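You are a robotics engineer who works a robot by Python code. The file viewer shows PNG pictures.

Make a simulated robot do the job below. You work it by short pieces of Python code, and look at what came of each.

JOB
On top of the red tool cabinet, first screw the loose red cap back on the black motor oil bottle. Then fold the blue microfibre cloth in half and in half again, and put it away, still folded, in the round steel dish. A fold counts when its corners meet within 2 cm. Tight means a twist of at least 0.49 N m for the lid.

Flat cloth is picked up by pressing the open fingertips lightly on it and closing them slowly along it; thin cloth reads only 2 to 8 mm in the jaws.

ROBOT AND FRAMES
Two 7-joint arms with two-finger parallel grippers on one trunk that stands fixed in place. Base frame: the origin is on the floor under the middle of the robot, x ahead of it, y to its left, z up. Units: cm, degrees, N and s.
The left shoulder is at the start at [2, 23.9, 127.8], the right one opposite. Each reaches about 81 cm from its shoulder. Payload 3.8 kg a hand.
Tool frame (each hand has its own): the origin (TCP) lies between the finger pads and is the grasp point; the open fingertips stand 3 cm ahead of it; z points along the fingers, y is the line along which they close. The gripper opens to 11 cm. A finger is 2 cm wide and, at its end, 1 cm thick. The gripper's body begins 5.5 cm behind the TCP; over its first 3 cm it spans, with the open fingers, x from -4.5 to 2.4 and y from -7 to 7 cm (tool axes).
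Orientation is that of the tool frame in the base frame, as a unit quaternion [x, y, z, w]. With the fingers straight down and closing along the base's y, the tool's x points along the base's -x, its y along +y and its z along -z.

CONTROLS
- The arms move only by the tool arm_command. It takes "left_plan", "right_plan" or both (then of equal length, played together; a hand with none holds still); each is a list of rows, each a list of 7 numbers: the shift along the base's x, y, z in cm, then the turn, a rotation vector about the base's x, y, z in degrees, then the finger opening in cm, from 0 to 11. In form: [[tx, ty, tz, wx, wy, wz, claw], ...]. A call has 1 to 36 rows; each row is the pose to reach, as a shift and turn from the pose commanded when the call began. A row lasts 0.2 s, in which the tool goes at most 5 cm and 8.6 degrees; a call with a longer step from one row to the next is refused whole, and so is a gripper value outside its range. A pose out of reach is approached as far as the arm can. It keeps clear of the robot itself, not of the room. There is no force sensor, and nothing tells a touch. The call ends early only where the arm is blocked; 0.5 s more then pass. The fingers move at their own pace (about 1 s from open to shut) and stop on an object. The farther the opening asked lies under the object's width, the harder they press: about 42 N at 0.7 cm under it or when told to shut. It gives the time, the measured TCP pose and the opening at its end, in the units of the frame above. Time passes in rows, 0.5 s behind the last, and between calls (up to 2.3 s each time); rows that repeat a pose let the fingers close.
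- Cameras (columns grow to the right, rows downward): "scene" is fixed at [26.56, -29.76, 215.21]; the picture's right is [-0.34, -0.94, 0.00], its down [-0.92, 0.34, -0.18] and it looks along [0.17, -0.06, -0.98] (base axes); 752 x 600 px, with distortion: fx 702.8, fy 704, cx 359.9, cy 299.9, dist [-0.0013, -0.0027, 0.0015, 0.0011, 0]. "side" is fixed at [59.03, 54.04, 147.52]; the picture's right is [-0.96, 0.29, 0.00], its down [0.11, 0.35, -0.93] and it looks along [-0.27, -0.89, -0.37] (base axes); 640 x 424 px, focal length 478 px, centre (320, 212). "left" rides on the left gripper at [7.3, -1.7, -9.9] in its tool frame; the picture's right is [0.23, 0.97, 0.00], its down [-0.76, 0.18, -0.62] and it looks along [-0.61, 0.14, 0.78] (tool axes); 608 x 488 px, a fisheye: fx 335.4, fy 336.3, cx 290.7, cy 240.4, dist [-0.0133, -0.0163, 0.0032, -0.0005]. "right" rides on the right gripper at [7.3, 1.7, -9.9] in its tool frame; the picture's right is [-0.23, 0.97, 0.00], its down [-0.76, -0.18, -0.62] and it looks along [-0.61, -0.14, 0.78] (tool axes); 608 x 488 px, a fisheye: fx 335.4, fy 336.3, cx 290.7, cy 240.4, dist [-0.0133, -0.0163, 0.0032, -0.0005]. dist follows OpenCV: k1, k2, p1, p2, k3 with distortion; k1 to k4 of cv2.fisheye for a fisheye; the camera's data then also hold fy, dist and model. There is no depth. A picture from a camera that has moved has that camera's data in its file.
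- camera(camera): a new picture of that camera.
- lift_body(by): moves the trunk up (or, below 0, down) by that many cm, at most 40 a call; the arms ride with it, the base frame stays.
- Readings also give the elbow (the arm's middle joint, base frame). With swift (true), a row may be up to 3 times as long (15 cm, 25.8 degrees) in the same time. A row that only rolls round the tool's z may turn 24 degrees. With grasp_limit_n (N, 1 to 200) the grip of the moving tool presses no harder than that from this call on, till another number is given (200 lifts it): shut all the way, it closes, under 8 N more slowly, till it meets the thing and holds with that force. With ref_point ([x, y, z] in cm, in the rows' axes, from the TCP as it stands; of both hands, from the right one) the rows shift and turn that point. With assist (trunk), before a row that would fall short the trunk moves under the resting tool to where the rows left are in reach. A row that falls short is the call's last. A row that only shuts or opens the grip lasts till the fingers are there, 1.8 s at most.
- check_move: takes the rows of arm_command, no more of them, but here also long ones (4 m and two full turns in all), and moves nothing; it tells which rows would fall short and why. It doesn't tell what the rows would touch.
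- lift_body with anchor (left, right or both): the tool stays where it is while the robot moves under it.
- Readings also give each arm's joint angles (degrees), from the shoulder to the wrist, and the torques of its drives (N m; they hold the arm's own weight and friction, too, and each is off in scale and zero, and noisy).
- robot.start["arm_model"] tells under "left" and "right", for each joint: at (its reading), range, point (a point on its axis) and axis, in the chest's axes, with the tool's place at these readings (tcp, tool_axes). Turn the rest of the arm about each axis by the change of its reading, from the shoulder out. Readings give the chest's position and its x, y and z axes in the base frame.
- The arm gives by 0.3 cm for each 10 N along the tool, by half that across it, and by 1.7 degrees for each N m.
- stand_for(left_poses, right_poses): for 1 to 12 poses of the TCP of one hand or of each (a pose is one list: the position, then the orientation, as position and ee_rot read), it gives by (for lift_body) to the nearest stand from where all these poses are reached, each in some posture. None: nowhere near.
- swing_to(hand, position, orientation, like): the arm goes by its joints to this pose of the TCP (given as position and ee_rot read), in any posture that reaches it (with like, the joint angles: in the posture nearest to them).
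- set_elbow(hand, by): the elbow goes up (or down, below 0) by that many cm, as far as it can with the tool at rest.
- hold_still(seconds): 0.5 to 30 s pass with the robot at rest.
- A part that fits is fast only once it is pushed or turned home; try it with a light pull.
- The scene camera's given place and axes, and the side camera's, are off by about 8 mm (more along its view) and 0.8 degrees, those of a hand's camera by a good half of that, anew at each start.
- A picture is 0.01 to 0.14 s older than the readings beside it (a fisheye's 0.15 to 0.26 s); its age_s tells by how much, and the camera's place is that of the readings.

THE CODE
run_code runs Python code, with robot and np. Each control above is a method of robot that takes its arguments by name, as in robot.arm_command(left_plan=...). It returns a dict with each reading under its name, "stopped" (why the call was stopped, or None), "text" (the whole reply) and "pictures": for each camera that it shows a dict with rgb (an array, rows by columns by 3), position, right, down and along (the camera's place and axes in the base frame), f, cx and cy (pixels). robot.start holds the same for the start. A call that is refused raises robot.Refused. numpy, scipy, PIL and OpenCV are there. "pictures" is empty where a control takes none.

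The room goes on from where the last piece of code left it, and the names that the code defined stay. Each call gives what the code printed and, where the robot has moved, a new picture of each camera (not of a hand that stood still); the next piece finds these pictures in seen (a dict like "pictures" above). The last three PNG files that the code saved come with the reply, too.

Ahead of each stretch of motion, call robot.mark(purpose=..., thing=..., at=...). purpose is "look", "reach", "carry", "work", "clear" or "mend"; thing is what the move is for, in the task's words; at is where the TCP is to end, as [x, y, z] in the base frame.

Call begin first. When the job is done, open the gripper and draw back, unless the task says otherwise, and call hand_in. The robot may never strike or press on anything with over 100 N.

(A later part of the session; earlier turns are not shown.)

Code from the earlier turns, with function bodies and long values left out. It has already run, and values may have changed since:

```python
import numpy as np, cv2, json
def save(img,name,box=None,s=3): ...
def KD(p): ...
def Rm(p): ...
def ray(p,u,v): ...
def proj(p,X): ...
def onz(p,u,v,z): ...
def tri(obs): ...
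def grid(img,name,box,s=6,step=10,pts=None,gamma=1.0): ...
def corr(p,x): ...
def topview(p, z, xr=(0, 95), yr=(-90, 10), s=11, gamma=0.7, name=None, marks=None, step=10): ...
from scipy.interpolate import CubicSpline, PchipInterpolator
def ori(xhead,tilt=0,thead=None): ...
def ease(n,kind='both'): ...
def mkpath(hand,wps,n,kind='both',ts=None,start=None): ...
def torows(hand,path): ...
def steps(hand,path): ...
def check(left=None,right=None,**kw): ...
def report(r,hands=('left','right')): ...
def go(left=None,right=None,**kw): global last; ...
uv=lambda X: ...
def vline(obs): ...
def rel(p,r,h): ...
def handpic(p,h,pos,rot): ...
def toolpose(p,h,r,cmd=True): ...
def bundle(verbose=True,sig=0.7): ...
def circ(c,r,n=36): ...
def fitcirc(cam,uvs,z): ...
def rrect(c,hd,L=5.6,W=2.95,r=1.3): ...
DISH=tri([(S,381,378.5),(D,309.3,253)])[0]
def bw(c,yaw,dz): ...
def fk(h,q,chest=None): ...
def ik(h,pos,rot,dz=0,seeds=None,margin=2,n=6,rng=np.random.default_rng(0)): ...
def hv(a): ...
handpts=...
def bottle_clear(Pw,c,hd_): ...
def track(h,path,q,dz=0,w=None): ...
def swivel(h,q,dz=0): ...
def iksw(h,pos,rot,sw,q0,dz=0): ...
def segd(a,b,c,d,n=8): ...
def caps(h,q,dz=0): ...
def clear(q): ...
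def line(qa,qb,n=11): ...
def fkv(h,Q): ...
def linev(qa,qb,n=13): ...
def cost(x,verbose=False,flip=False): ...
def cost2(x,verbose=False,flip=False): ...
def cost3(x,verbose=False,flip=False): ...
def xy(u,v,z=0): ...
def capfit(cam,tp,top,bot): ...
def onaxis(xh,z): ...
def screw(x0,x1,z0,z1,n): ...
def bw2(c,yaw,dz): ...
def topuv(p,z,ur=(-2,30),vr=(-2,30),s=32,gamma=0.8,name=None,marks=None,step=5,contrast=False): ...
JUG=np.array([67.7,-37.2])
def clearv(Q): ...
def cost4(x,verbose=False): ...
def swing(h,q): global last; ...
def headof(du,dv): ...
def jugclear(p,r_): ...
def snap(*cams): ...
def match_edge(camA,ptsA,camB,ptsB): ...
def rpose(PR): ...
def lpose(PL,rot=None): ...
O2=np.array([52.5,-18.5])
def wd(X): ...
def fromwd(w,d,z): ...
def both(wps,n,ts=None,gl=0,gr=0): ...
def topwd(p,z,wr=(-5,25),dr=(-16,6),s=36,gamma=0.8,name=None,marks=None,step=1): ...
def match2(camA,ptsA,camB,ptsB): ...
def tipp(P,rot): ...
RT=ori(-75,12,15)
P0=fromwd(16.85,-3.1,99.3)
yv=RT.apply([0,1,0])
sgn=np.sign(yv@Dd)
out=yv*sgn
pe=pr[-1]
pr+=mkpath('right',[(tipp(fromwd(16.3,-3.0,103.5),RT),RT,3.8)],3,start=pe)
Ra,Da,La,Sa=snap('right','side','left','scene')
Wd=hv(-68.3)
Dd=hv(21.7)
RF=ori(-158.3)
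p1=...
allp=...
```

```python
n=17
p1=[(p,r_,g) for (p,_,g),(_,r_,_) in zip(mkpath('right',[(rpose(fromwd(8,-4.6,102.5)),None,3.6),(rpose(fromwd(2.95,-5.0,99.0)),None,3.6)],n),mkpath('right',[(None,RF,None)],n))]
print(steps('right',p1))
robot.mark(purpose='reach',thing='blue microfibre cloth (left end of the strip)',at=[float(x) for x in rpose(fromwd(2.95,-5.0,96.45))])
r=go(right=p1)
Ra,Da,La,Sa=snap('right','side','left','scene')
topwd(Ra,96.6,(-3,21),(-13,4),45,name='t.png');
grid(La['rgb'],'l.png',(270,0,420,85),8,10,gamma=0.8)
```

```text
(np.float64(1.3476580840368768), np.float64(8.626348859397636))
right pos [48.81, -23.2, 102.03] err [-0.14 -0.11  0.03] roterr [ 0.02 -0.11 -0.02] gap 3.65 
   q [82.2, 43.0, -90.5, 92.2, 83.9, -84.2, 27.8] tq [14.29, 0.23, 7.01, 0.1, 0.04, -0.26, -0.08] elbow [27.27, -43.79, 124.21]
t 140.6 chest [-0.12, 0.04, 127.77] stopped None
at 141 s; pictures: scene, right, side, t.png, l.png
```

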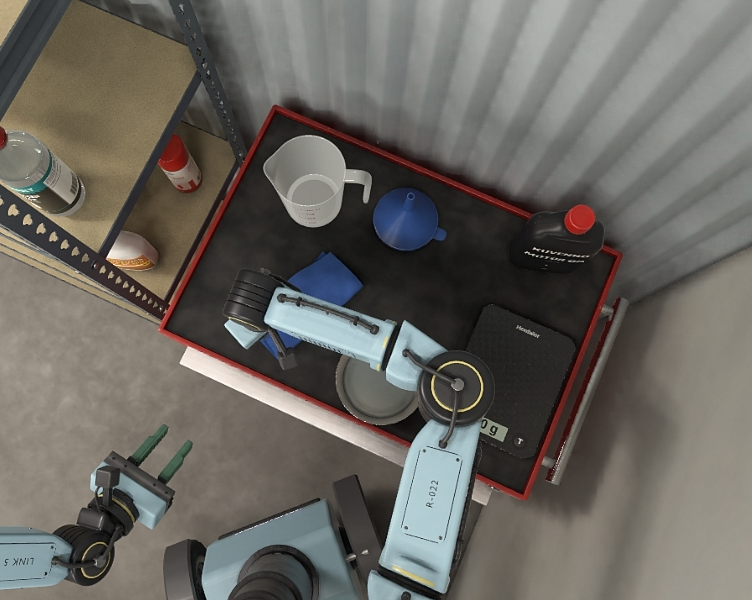

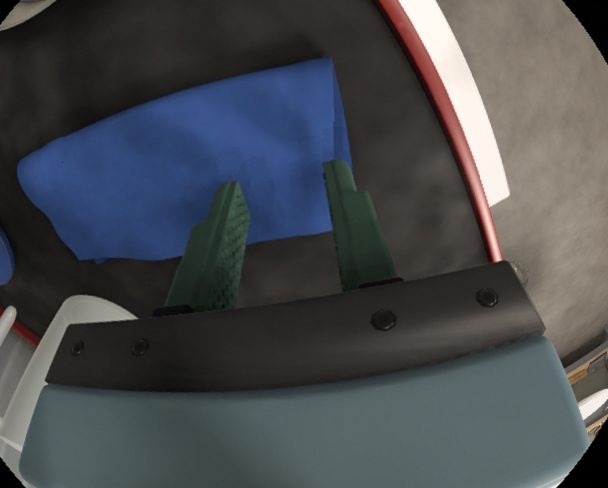

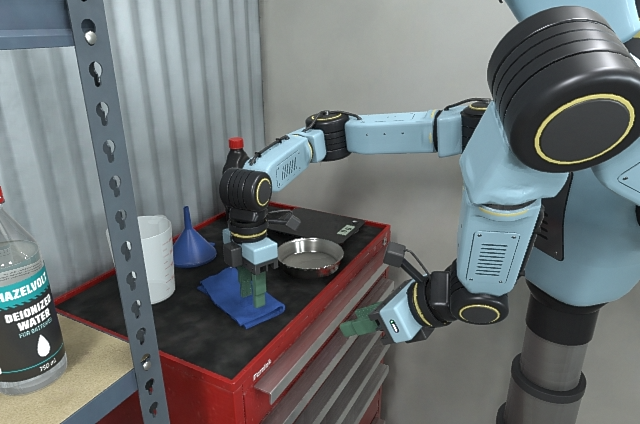

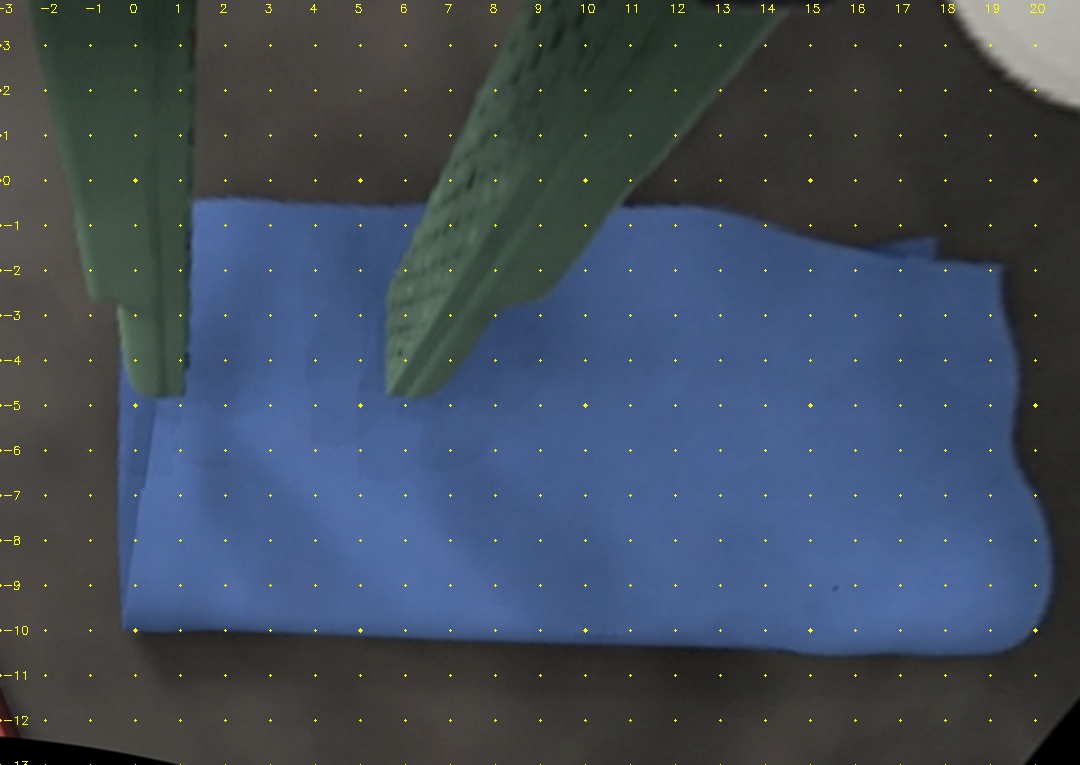

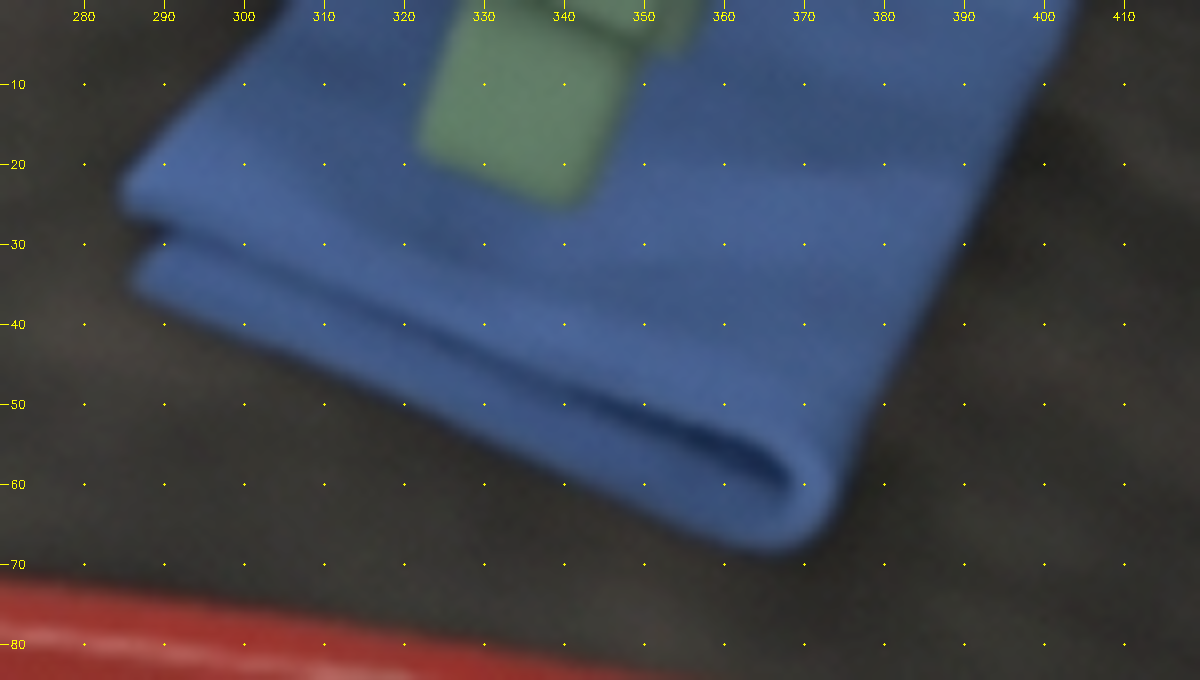

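```python
dP=-5.0
pr=mkpath('right',[(rpose(fromwd(2.9,dP,96.45)),RF,3.6)],4)
for g in (3.15,2.7,2.25,1.8,1.35,0.9,0.45,0.0):
    pr.append((rpose(fromwd(2.9+(3.6-max(g,1.0))/2,dP,96.45)),RF,g))
robot.mark(purpose='reach',thing='blue microfibre cloth (pinch both layers at the left end)',at=[float(x) for x in pr[-1][0]])
r=go(right=pr)
Ra,Da,La,Sa=snap('right','side','left','scene')
topwd(Ra,96.6,(-3,21),(-13,4),45,name='t.png');
grid(La['rgb'],'l.png',(270,0,420,85),8,10,gamma=0.8)
grid(Da['rgb'],'d.png',(190,240,300,340),9,10,gamma=0.8)
```

```text
right pos [49.3, -24.22, 99.6] err [-0.11  0.03  0.15] roterr [ 0.18 -0.32  0.2 ] gap 0.87 
   q [79.8, 43.1, -91.7, 89.3, 82.5, -81.0, 25.1] tq [12.24, 0.15, 4.82, 0.3, -0.14, -0.09, -0.08] elbow [27.38, -43.81, 123.41]
t 143.6 chest [-0.03, 0.06, 128.13] stopped None
at 144 s; pictures: scene, right, side, t.png, l.png, d.png
```

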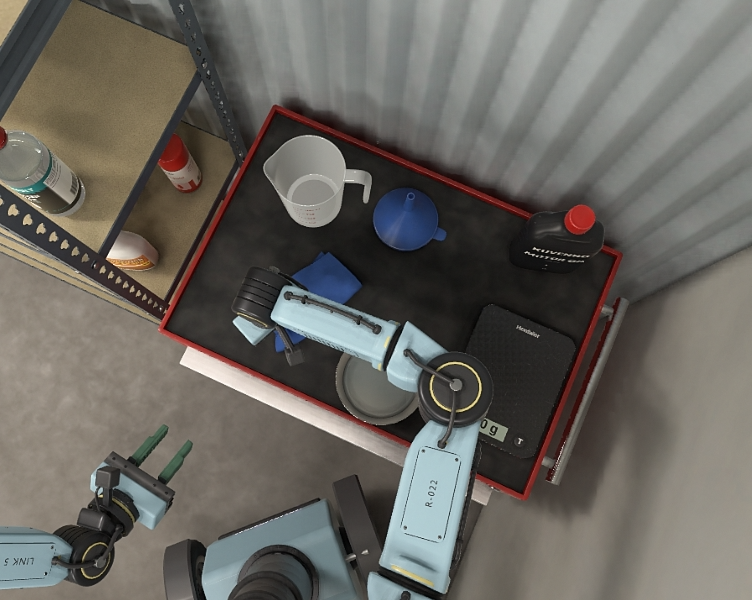

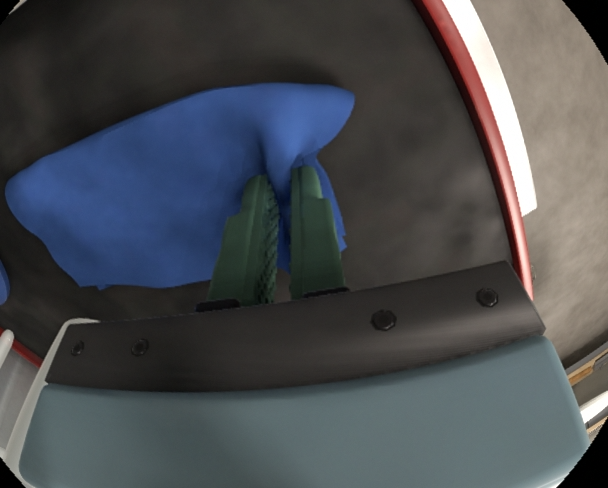

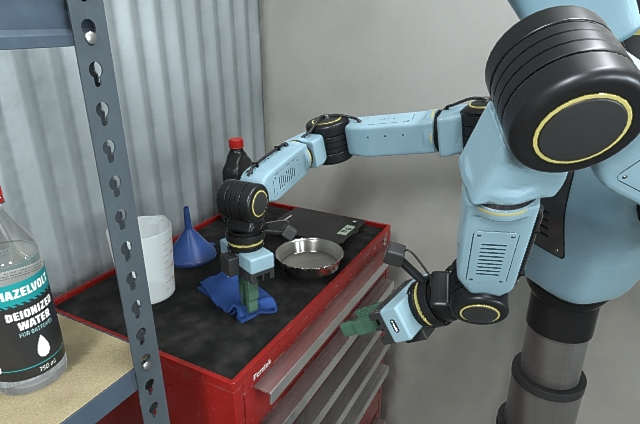

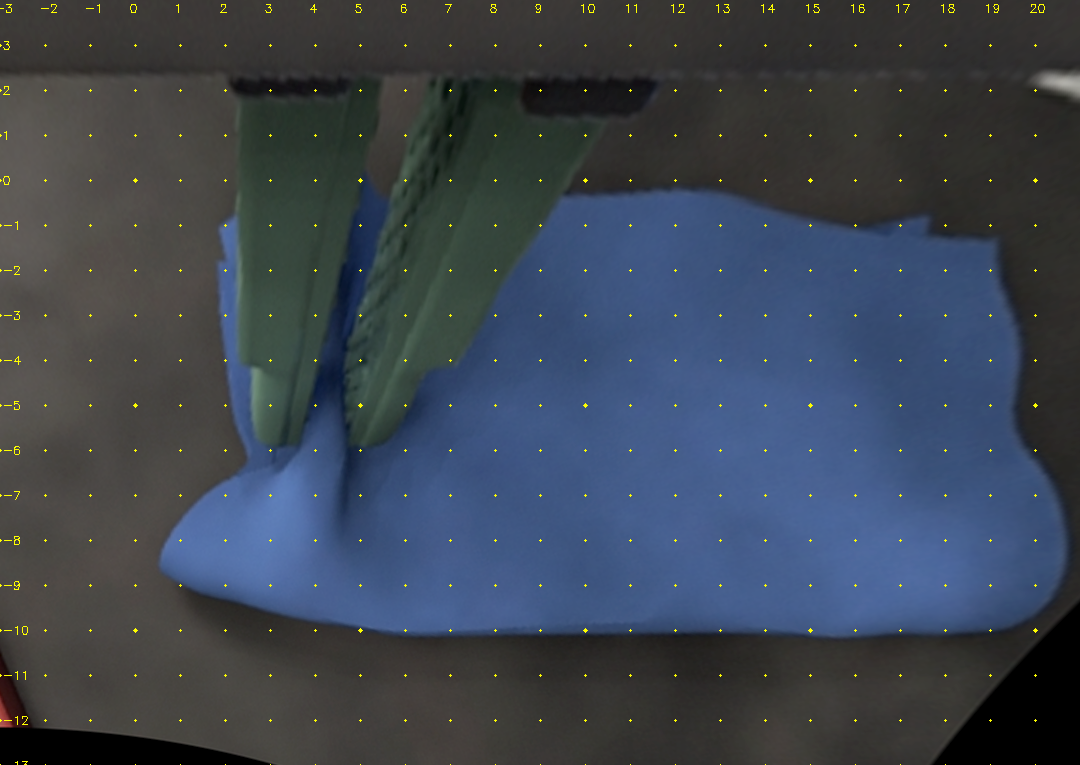

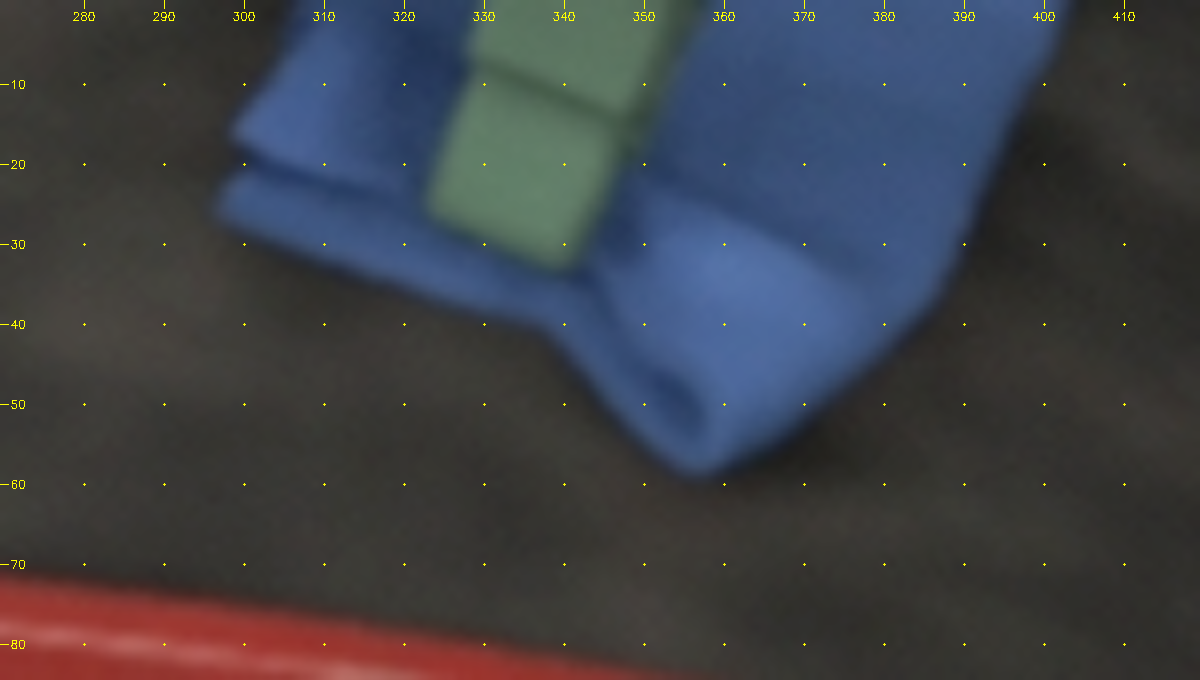

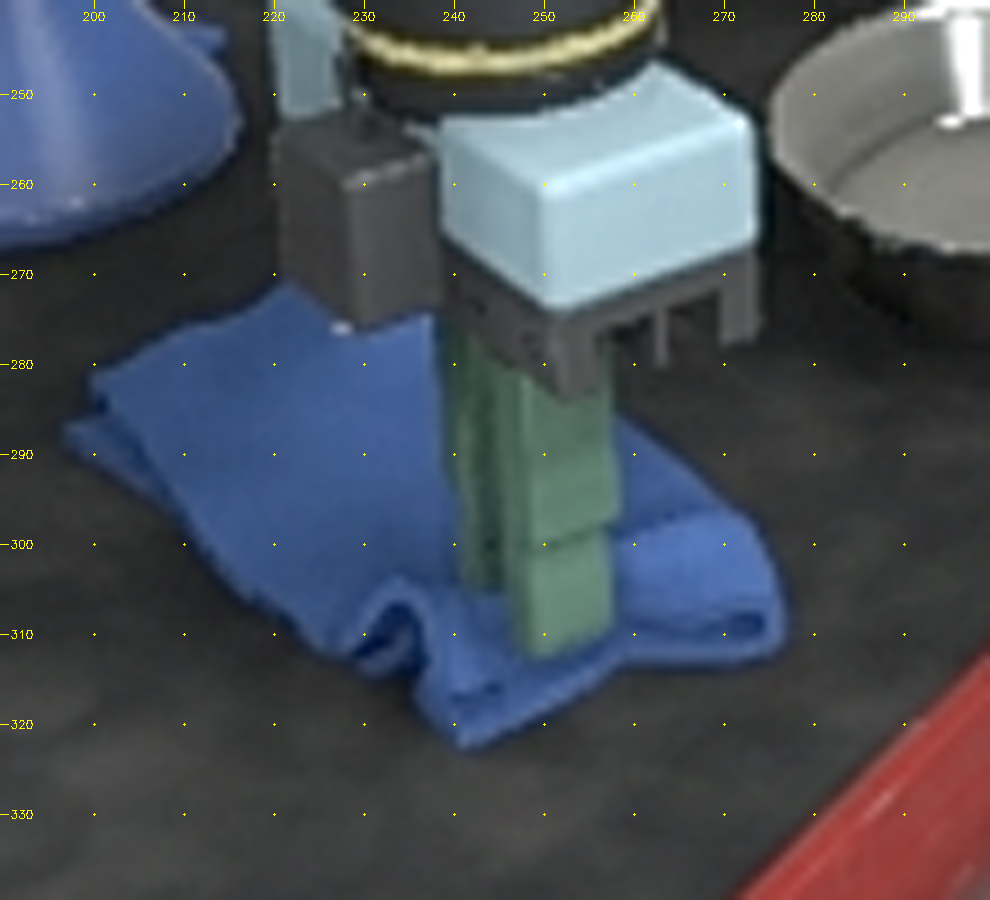

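```python
def RFt(t): return ori(-158.3,t,111.7)   # fingertips lean towards -w
def arcpath(pts,n,kind='both'):
    a=np.array(pts,float)  # w,d,z,tilt,grip
    seg=np.linalg.norm(np.diff(a[:,:3],axis=0),axis=1); ts=np.r_[0,np.cumsum(seg)]/seg.sum()
    s=np.clip(ease(n,kind),0,1); b=PchipInterpolator(ts,a)(s)
    return [(tipp(fromwd(*x[:3]),RFt(x[3])),RFt(x[3]),float(x[4])) for x in b]
pr=arcpath([(4.2,dP,96.45,0,0),(5.1,dP,99.2,4,0),(7.4,dP,101.4,12,0),(10,dP,101.8,20,0),(12.1,dP,100.7,26,0),(13.0,dP,99.4,28,0)],16)
HANDLE=np.array([fromwd(w,d,z) for w,d in[(27,3),(28,2.5),(29,1.8),(30,1),(30.6,0.6),(29.5,0),(28.8,-0.4)] for z in np.arange(100,110,1.0)])
def hclear(p,r_):
    X=p+r_.apply(handpts); return float(np.linalg.norm(X[:,None]-HANDLE[None],axis=2).min()-0.8)
print(steps('right',pr),[round(jugclear(p,r_),1) for p,r_,g in pr],[round(hclear(p,r_),1) for p,r_,g in pr])
c=robot.check_move(right_plan=torows('right',pr))['text']; print(c)
if c.startswith('every'):
    robot.mark(purpose='work',thing='blue microfibre cloth (second fold)',at=[float(x) for x in pr[-1][0]])
    r=go(right=pr)
    Ra,Da,La,Sa=snap('right','side','left','scene')
    grid(Ra['rgb'],'r.png',(100,40,440,320),3,20,gamma=0.8)
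    grid(La['rgb'],'l.png',(270,0,420,85),8,10,gamma=0.8)
    grid(Da['rgb'],'d.png',(185,240,295,335),9,10,gamma=0.8)
```

```text
(np.float64(1.5978150295046294), np.float64(4.2579488842509505)) [10.6, 10.5, 10.3, 10.0, 9.5, 8.8, 7.7, 6.6, 5.4, 4.0, 3.0, 2.5, 2.3, 2.2, 2.1, 2.1] [17.2, 17.1, 16.9, 16.5, 16.0, 15.1, 13.8, 12.1, 10.2, 8.6, 7.1, 6.0, 5.5, 5.2, 5.0, 4.9]
every row is in reach
right pos [53.19, -33.79, 102.04] err [ 0.01 -0.05 -0.01] roterr [ 0.28  0.12 -0.05] gap 0.78 
   q [75.4, 43.1, -79.1, 52.4, 108.5, -90.8, -14.0] tq [15.56, 1.49, 5.38, 0.96, 0.51, -0.35, -0.12] elbow [26.93, -43.84, 122.29]
t 147.1 chest [-0.01, -0.1, 128.13] stopped None
at 147 s; pictures: scene, right, side, r.png, l.png, d.png
```

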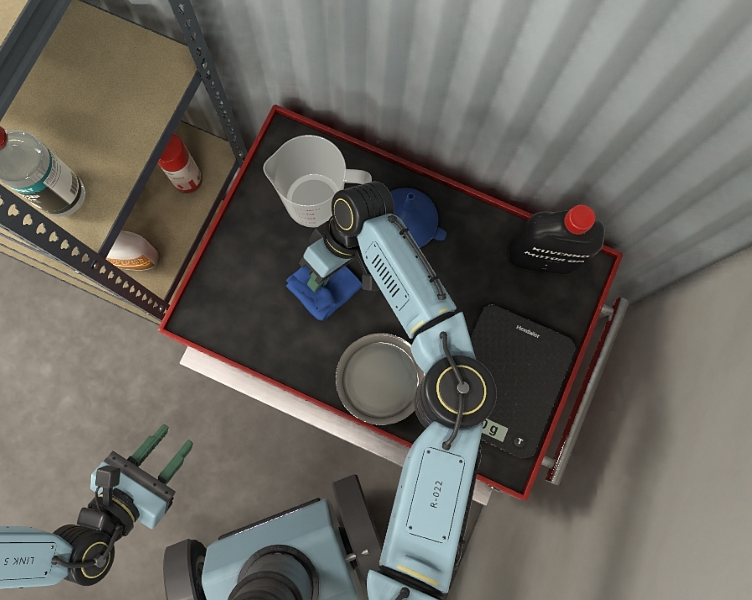

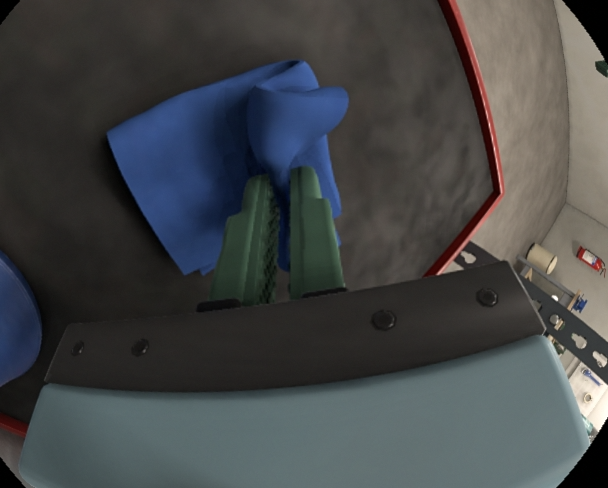

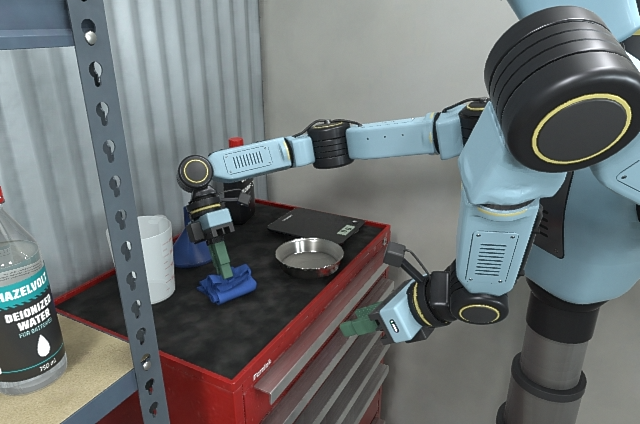

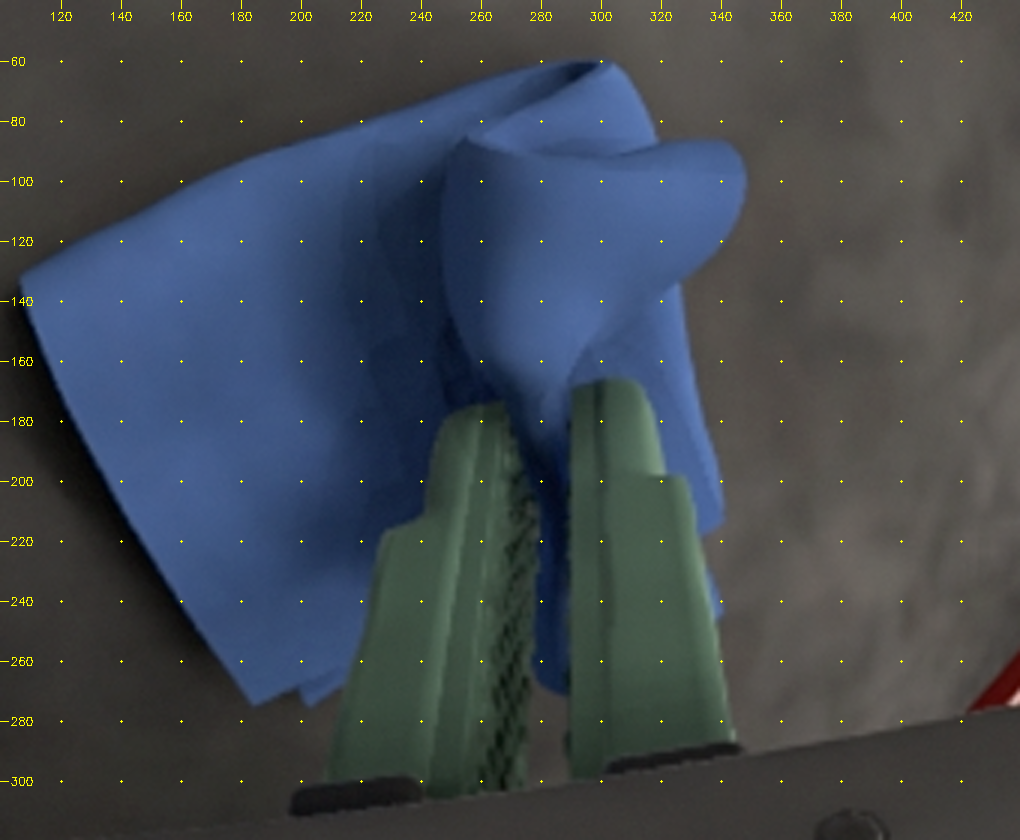

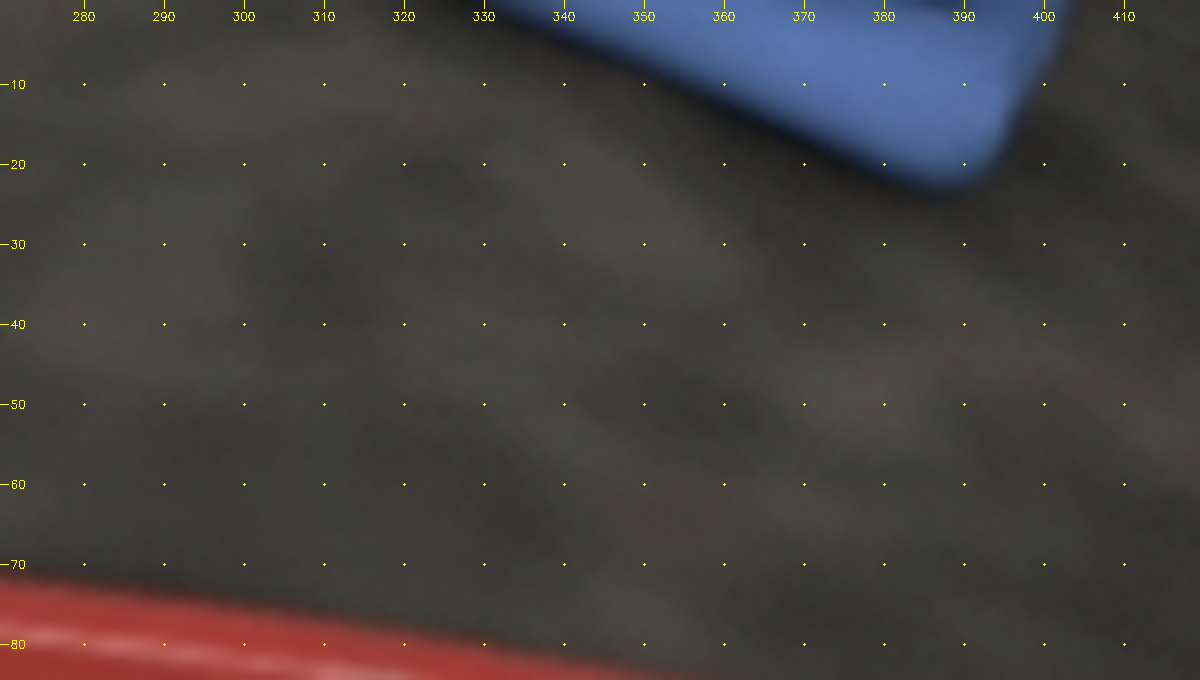

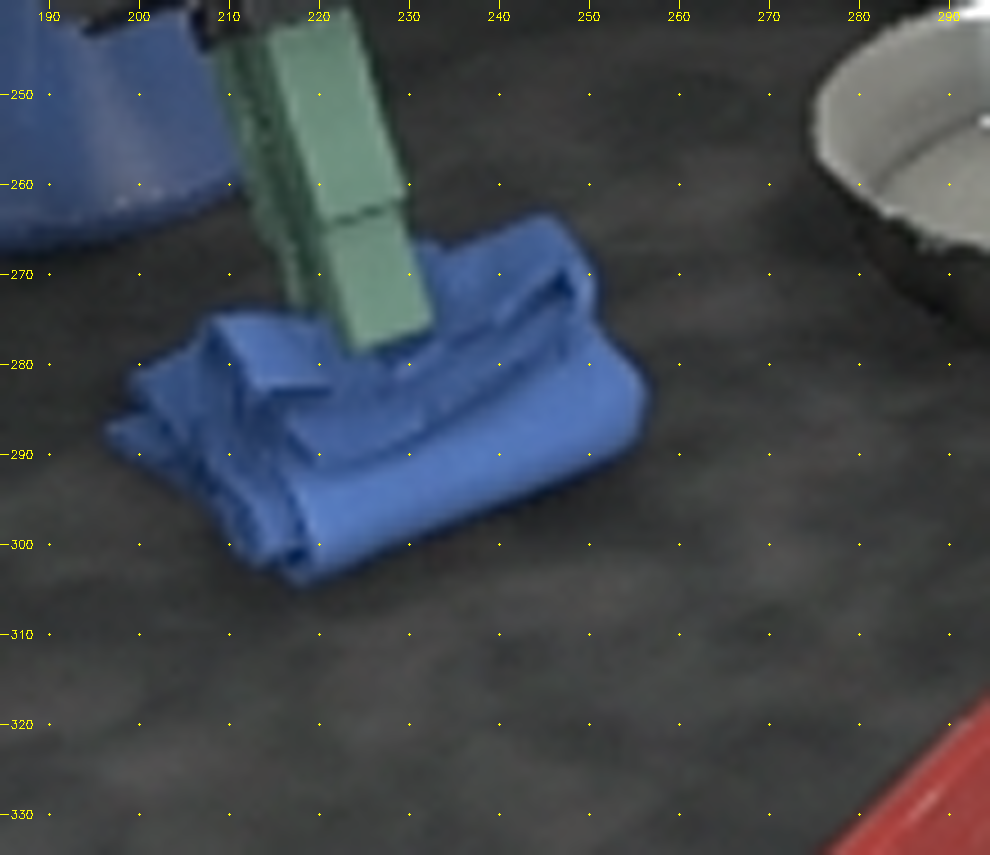

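```python
topwd(Sa,97.0,(5,22),(-13,4),55,name='t2.png');
topwd(Ra,96.8,(5,22),(-13,4),55,name='t.png');
grid(Sa['rgb'],'s.png',(275,250,375,330),11,10,gamma=0.8)
print(wd(Ra['position']),wd(Sa['position']),wd(Da['position']))
```

```text
[ 17.35 -12.15 111.54] [  1.03 -28.17 215.71] [-65.1   32.8  147.76]
at 147 s; pictures: t2.png, t.png, s.png
```

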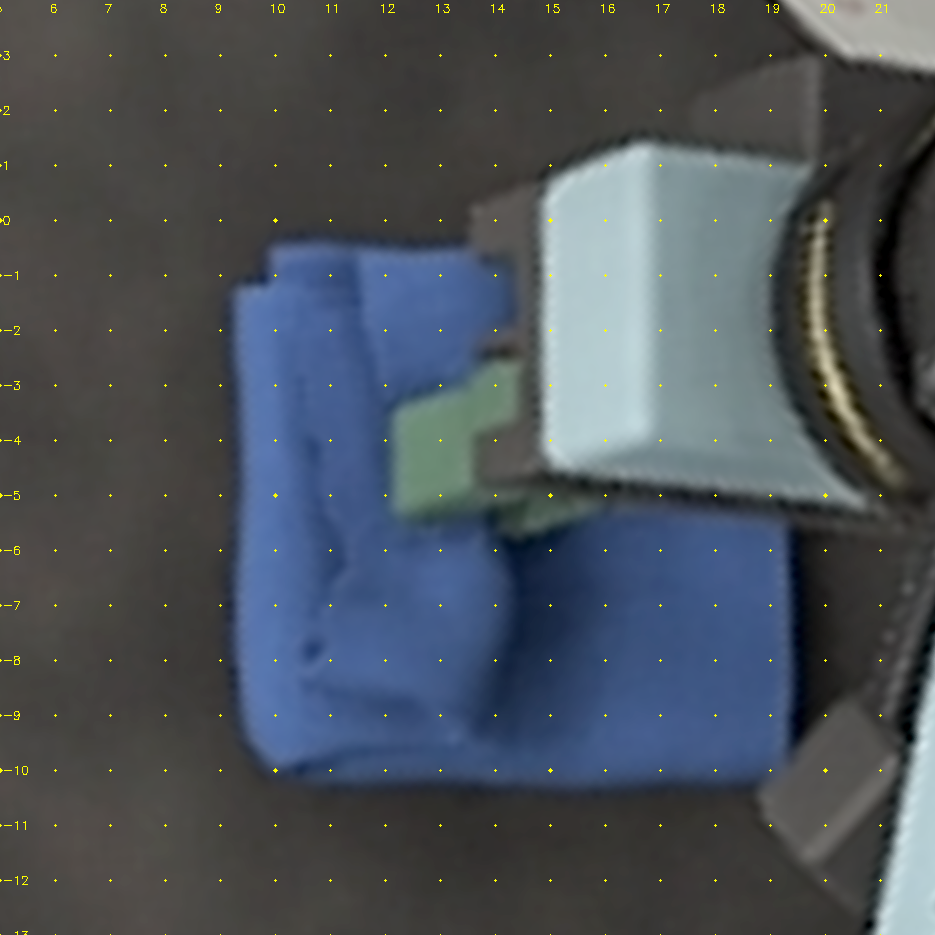

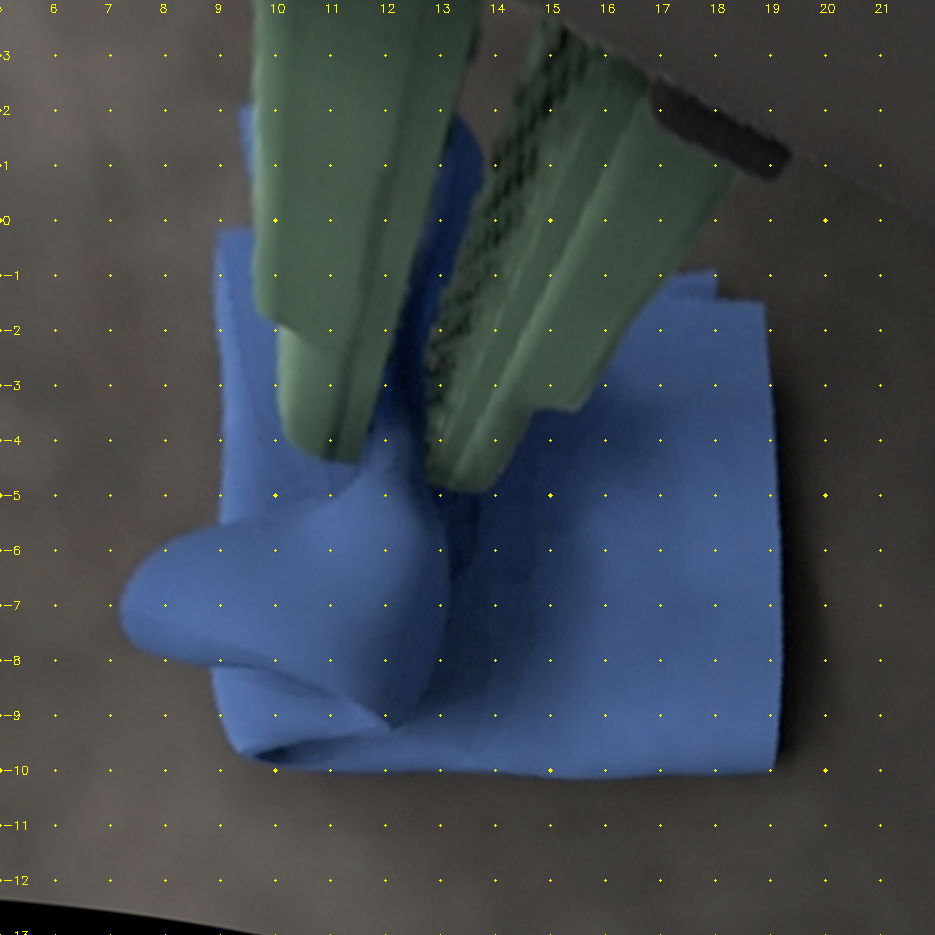

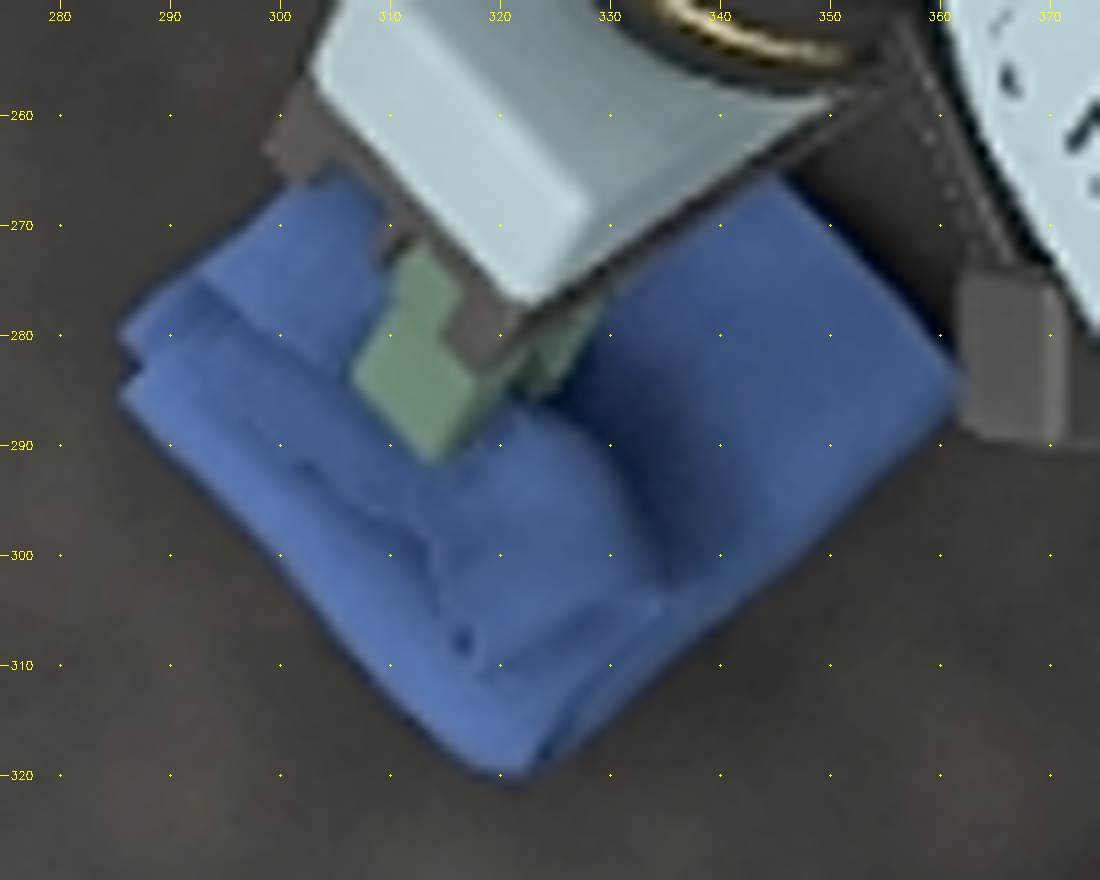

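```python
def T(w,d,z,t,g): return (tipp(fromwd(w,d,z),RFt(t)),RFt(t),g)
pr=[T(13.15,dP,99.1,28,0),T(13.3,dP,98.8,28,0)]
up0=np.array([13.3-0.39*np.cos(np.radians(28)),98.8+0.39*np.sin(np.radians(28))])
for g,t,dw,dz in [(2.4,25,0.0,0.45),(4.2,20,0.05,0.9),(6.0,15,0.15,1.3),(7.6,10,0.3,1.6)]:
    u=up0+[dw,dz]; c_=u+g/2*np.array([np.cos(np.radians(t)),-np.sin(np.radians(t))])
    pr.append(T(c_[0],dP,c_[1],t,g)); print(c_, 'lower tip',u+g*np.array([np.cos(np.radians(t)),-np.sin(np.radians(t))]))
pr+=[T(17.2,dP,100.7,7,7.6),T(17.2,dP-0.3,102.3,3,7.6),T(16.8,dP-0.6,103.6,0,7.6),T(16.5,dP-0.8,104.0,0,7.6)]
print(steps('right',pr),[round(jugclear(p,r_),1) for p,r_,g in pr],[round(hclear(p,r_),1) for p,r_,g in pr])
c=robot.check_move(right_plan=torows('right',pr))['text']; print(c)
if c.startswith('every'):
    robot.mark(purpose='work',thing='blue microfibre cloth (lay the second fold down and let go)',at=[float(x) for x in pr[-1][0]])
    r=go(right=pr)
    Ra,Da,La,Sa=snap('right','side','left','scene')
    grid(Ra['rgb'],'r.png',(180,20,480,260),4,20,gamma=0.8)
    topwd(Ra,97.2,(5,22),(-13,4),55,name='t.png');
    grid(Da['rgb'],'d.png',(185,240,295,335),9,10,gamma=0.8)
```

```text
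[14.04 98.93] lower tip [15.13 98.42]
[14.98 99.16] lower tip [16.95 98.45]
[16.   99.51] lower tip [18.9  98.73]
[17.   99.92] lower tip [20.74 99.26]
(np.float64(1.6589899255903846), np.float64(5.0000000000000036)) [2.1, 2.0, 2.0, 2.0, 2.0, 2.1, 2.1, 2.6, 3.5, 3.9] [4.7, 4.6, 4.3, 4.2, 4.1, 4.3, 4.7, 5.5, 6.8, 7.3]
every row is in reach
right pos [53.33, -36.1, 107.0] err [ 0.12 -0.12  0.  ] roterr [-0.23 -0.04 -0.02] gap 7.57 
   q [87.3, 49.3, -88.8, 75.4, 88.3, -88.6, 4.4] tq [15.07, -0.42, 6.73, -0.37, 0.04, -0.26, -0.15] elbow [25.34, -46.11, 126.8]
t 149.6 chest [0.04, -0.02, 127.72] stopped None
at 150 s; pictures: scene, right, side, r.png, t.png, d.png
```

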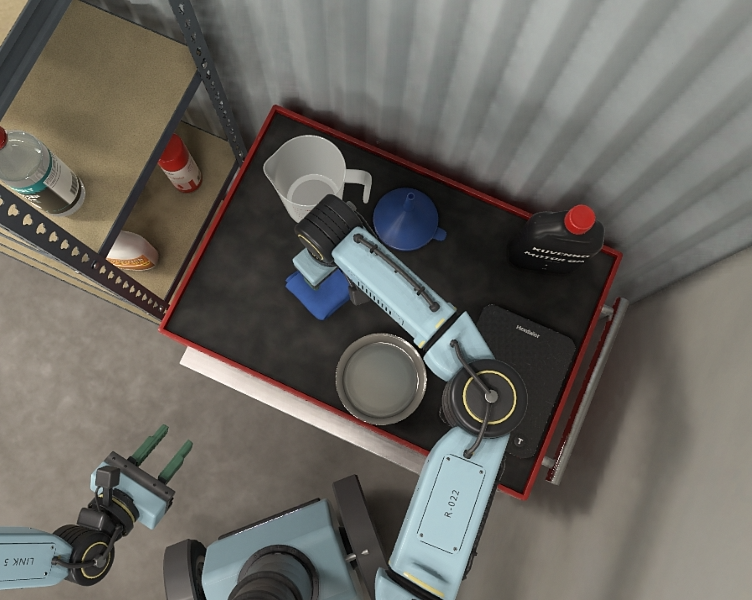

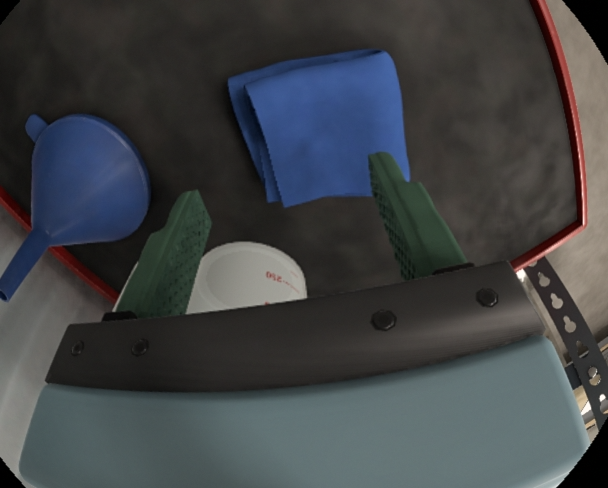

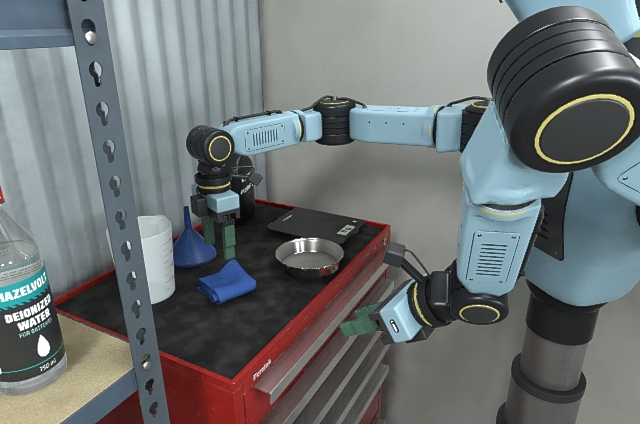

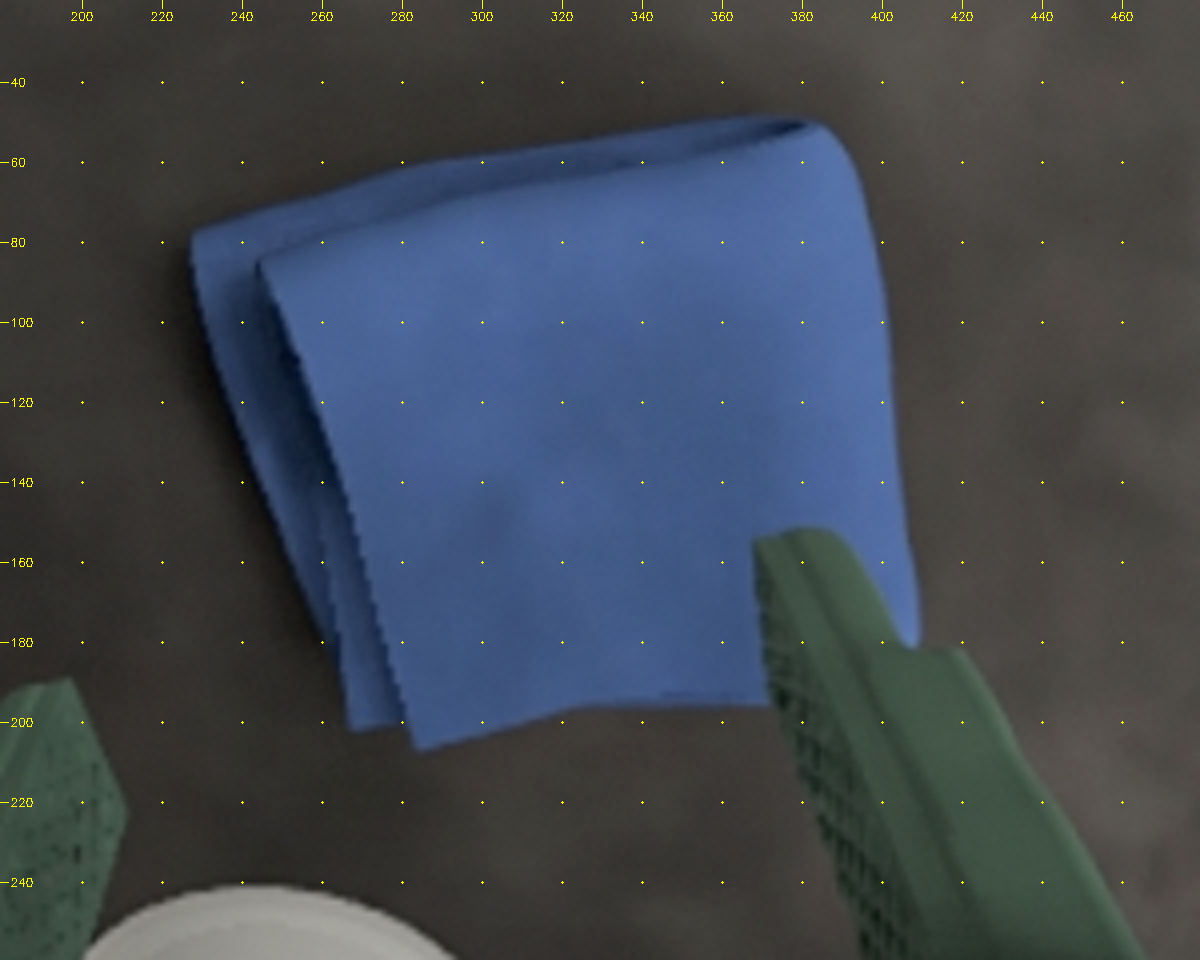

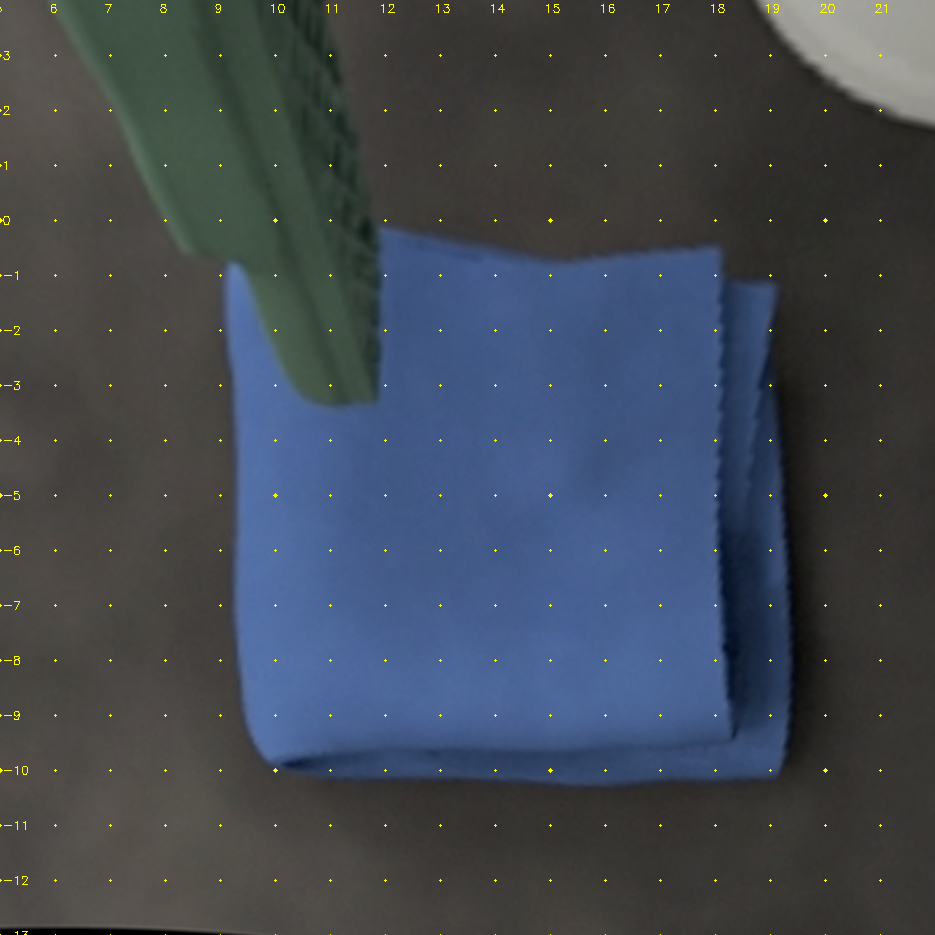

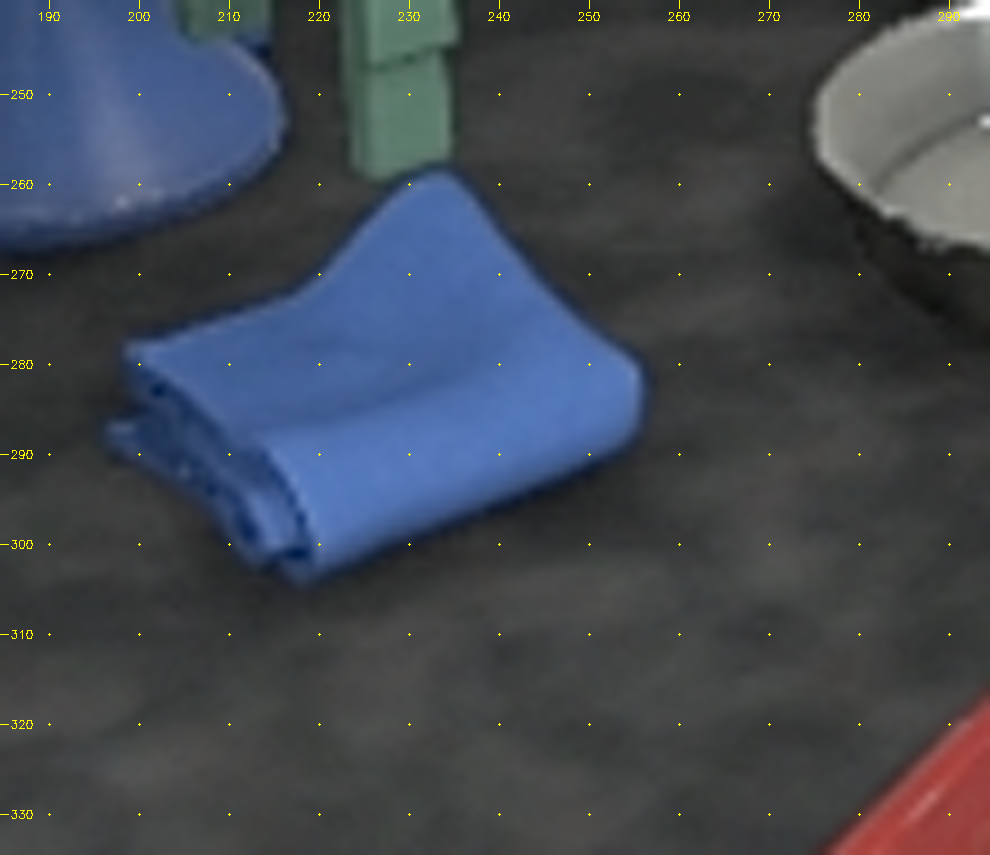

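```python
for nm,a,b in [('D',(283.5,207),(198.7,278)),('C',(266.7,202.3),(198.7,279.5)),('tube top end',(244,85),(232.5,259.5))]:
    X=tri([(Ra,*a),(Da,*b)]); print(nm,X,wd(X[0]))
print('A',wd(onz(Da,196.3,288,96.4)))
for z in (97.1,97.4,97.7): print(z,'C',wd(onz(Ra,266.7,202.3,z)),'D',wd(onz(Ra,283.5,207,z)))
ims=[snap('side')[0]['rgb'].astype(float) for _ in range(6)]
av=np.mean(ims,0).astype(np.uint8)
grid(av,'d.png',(190,252,262,310),16,10,gamma=0.7)
grid(Ra['rgb'],'r.png',(240,140,340,220),10,10,gamma=0.7)
grid(La['rgb'],'l.png',(290,0,420,60),8,10,gamma=0.8)
```

```text
D (array([ 57.97, -35.6 ,  98.4 ]), [0.04, 0.04]) [17.91 -1.24 98.4 ]
C (array([ 58.12, -36.68,  97.56]), [0.13, 0.13]) [18.97 -1.5  97.56]
tube top end (array([ 50.25, -38.8 ,  99.83]), [0.34, 0.34]) [18.02 -9.6  99.83]
A [17.82 -0.42 96.4 ]
97.1 C [19.16 -1.1  97.1 ] D [18.12 -0.46 97.1 ]
97.4 C [19.1  -1.28 97.4 ] D [18.06 -0.64 97.4 ]
97.7 C [19.03 -1.46 97.7 ] D [18.01 -0.83 97.7 ]
at 150 s; pictures: d.png, r.png, l.png
```

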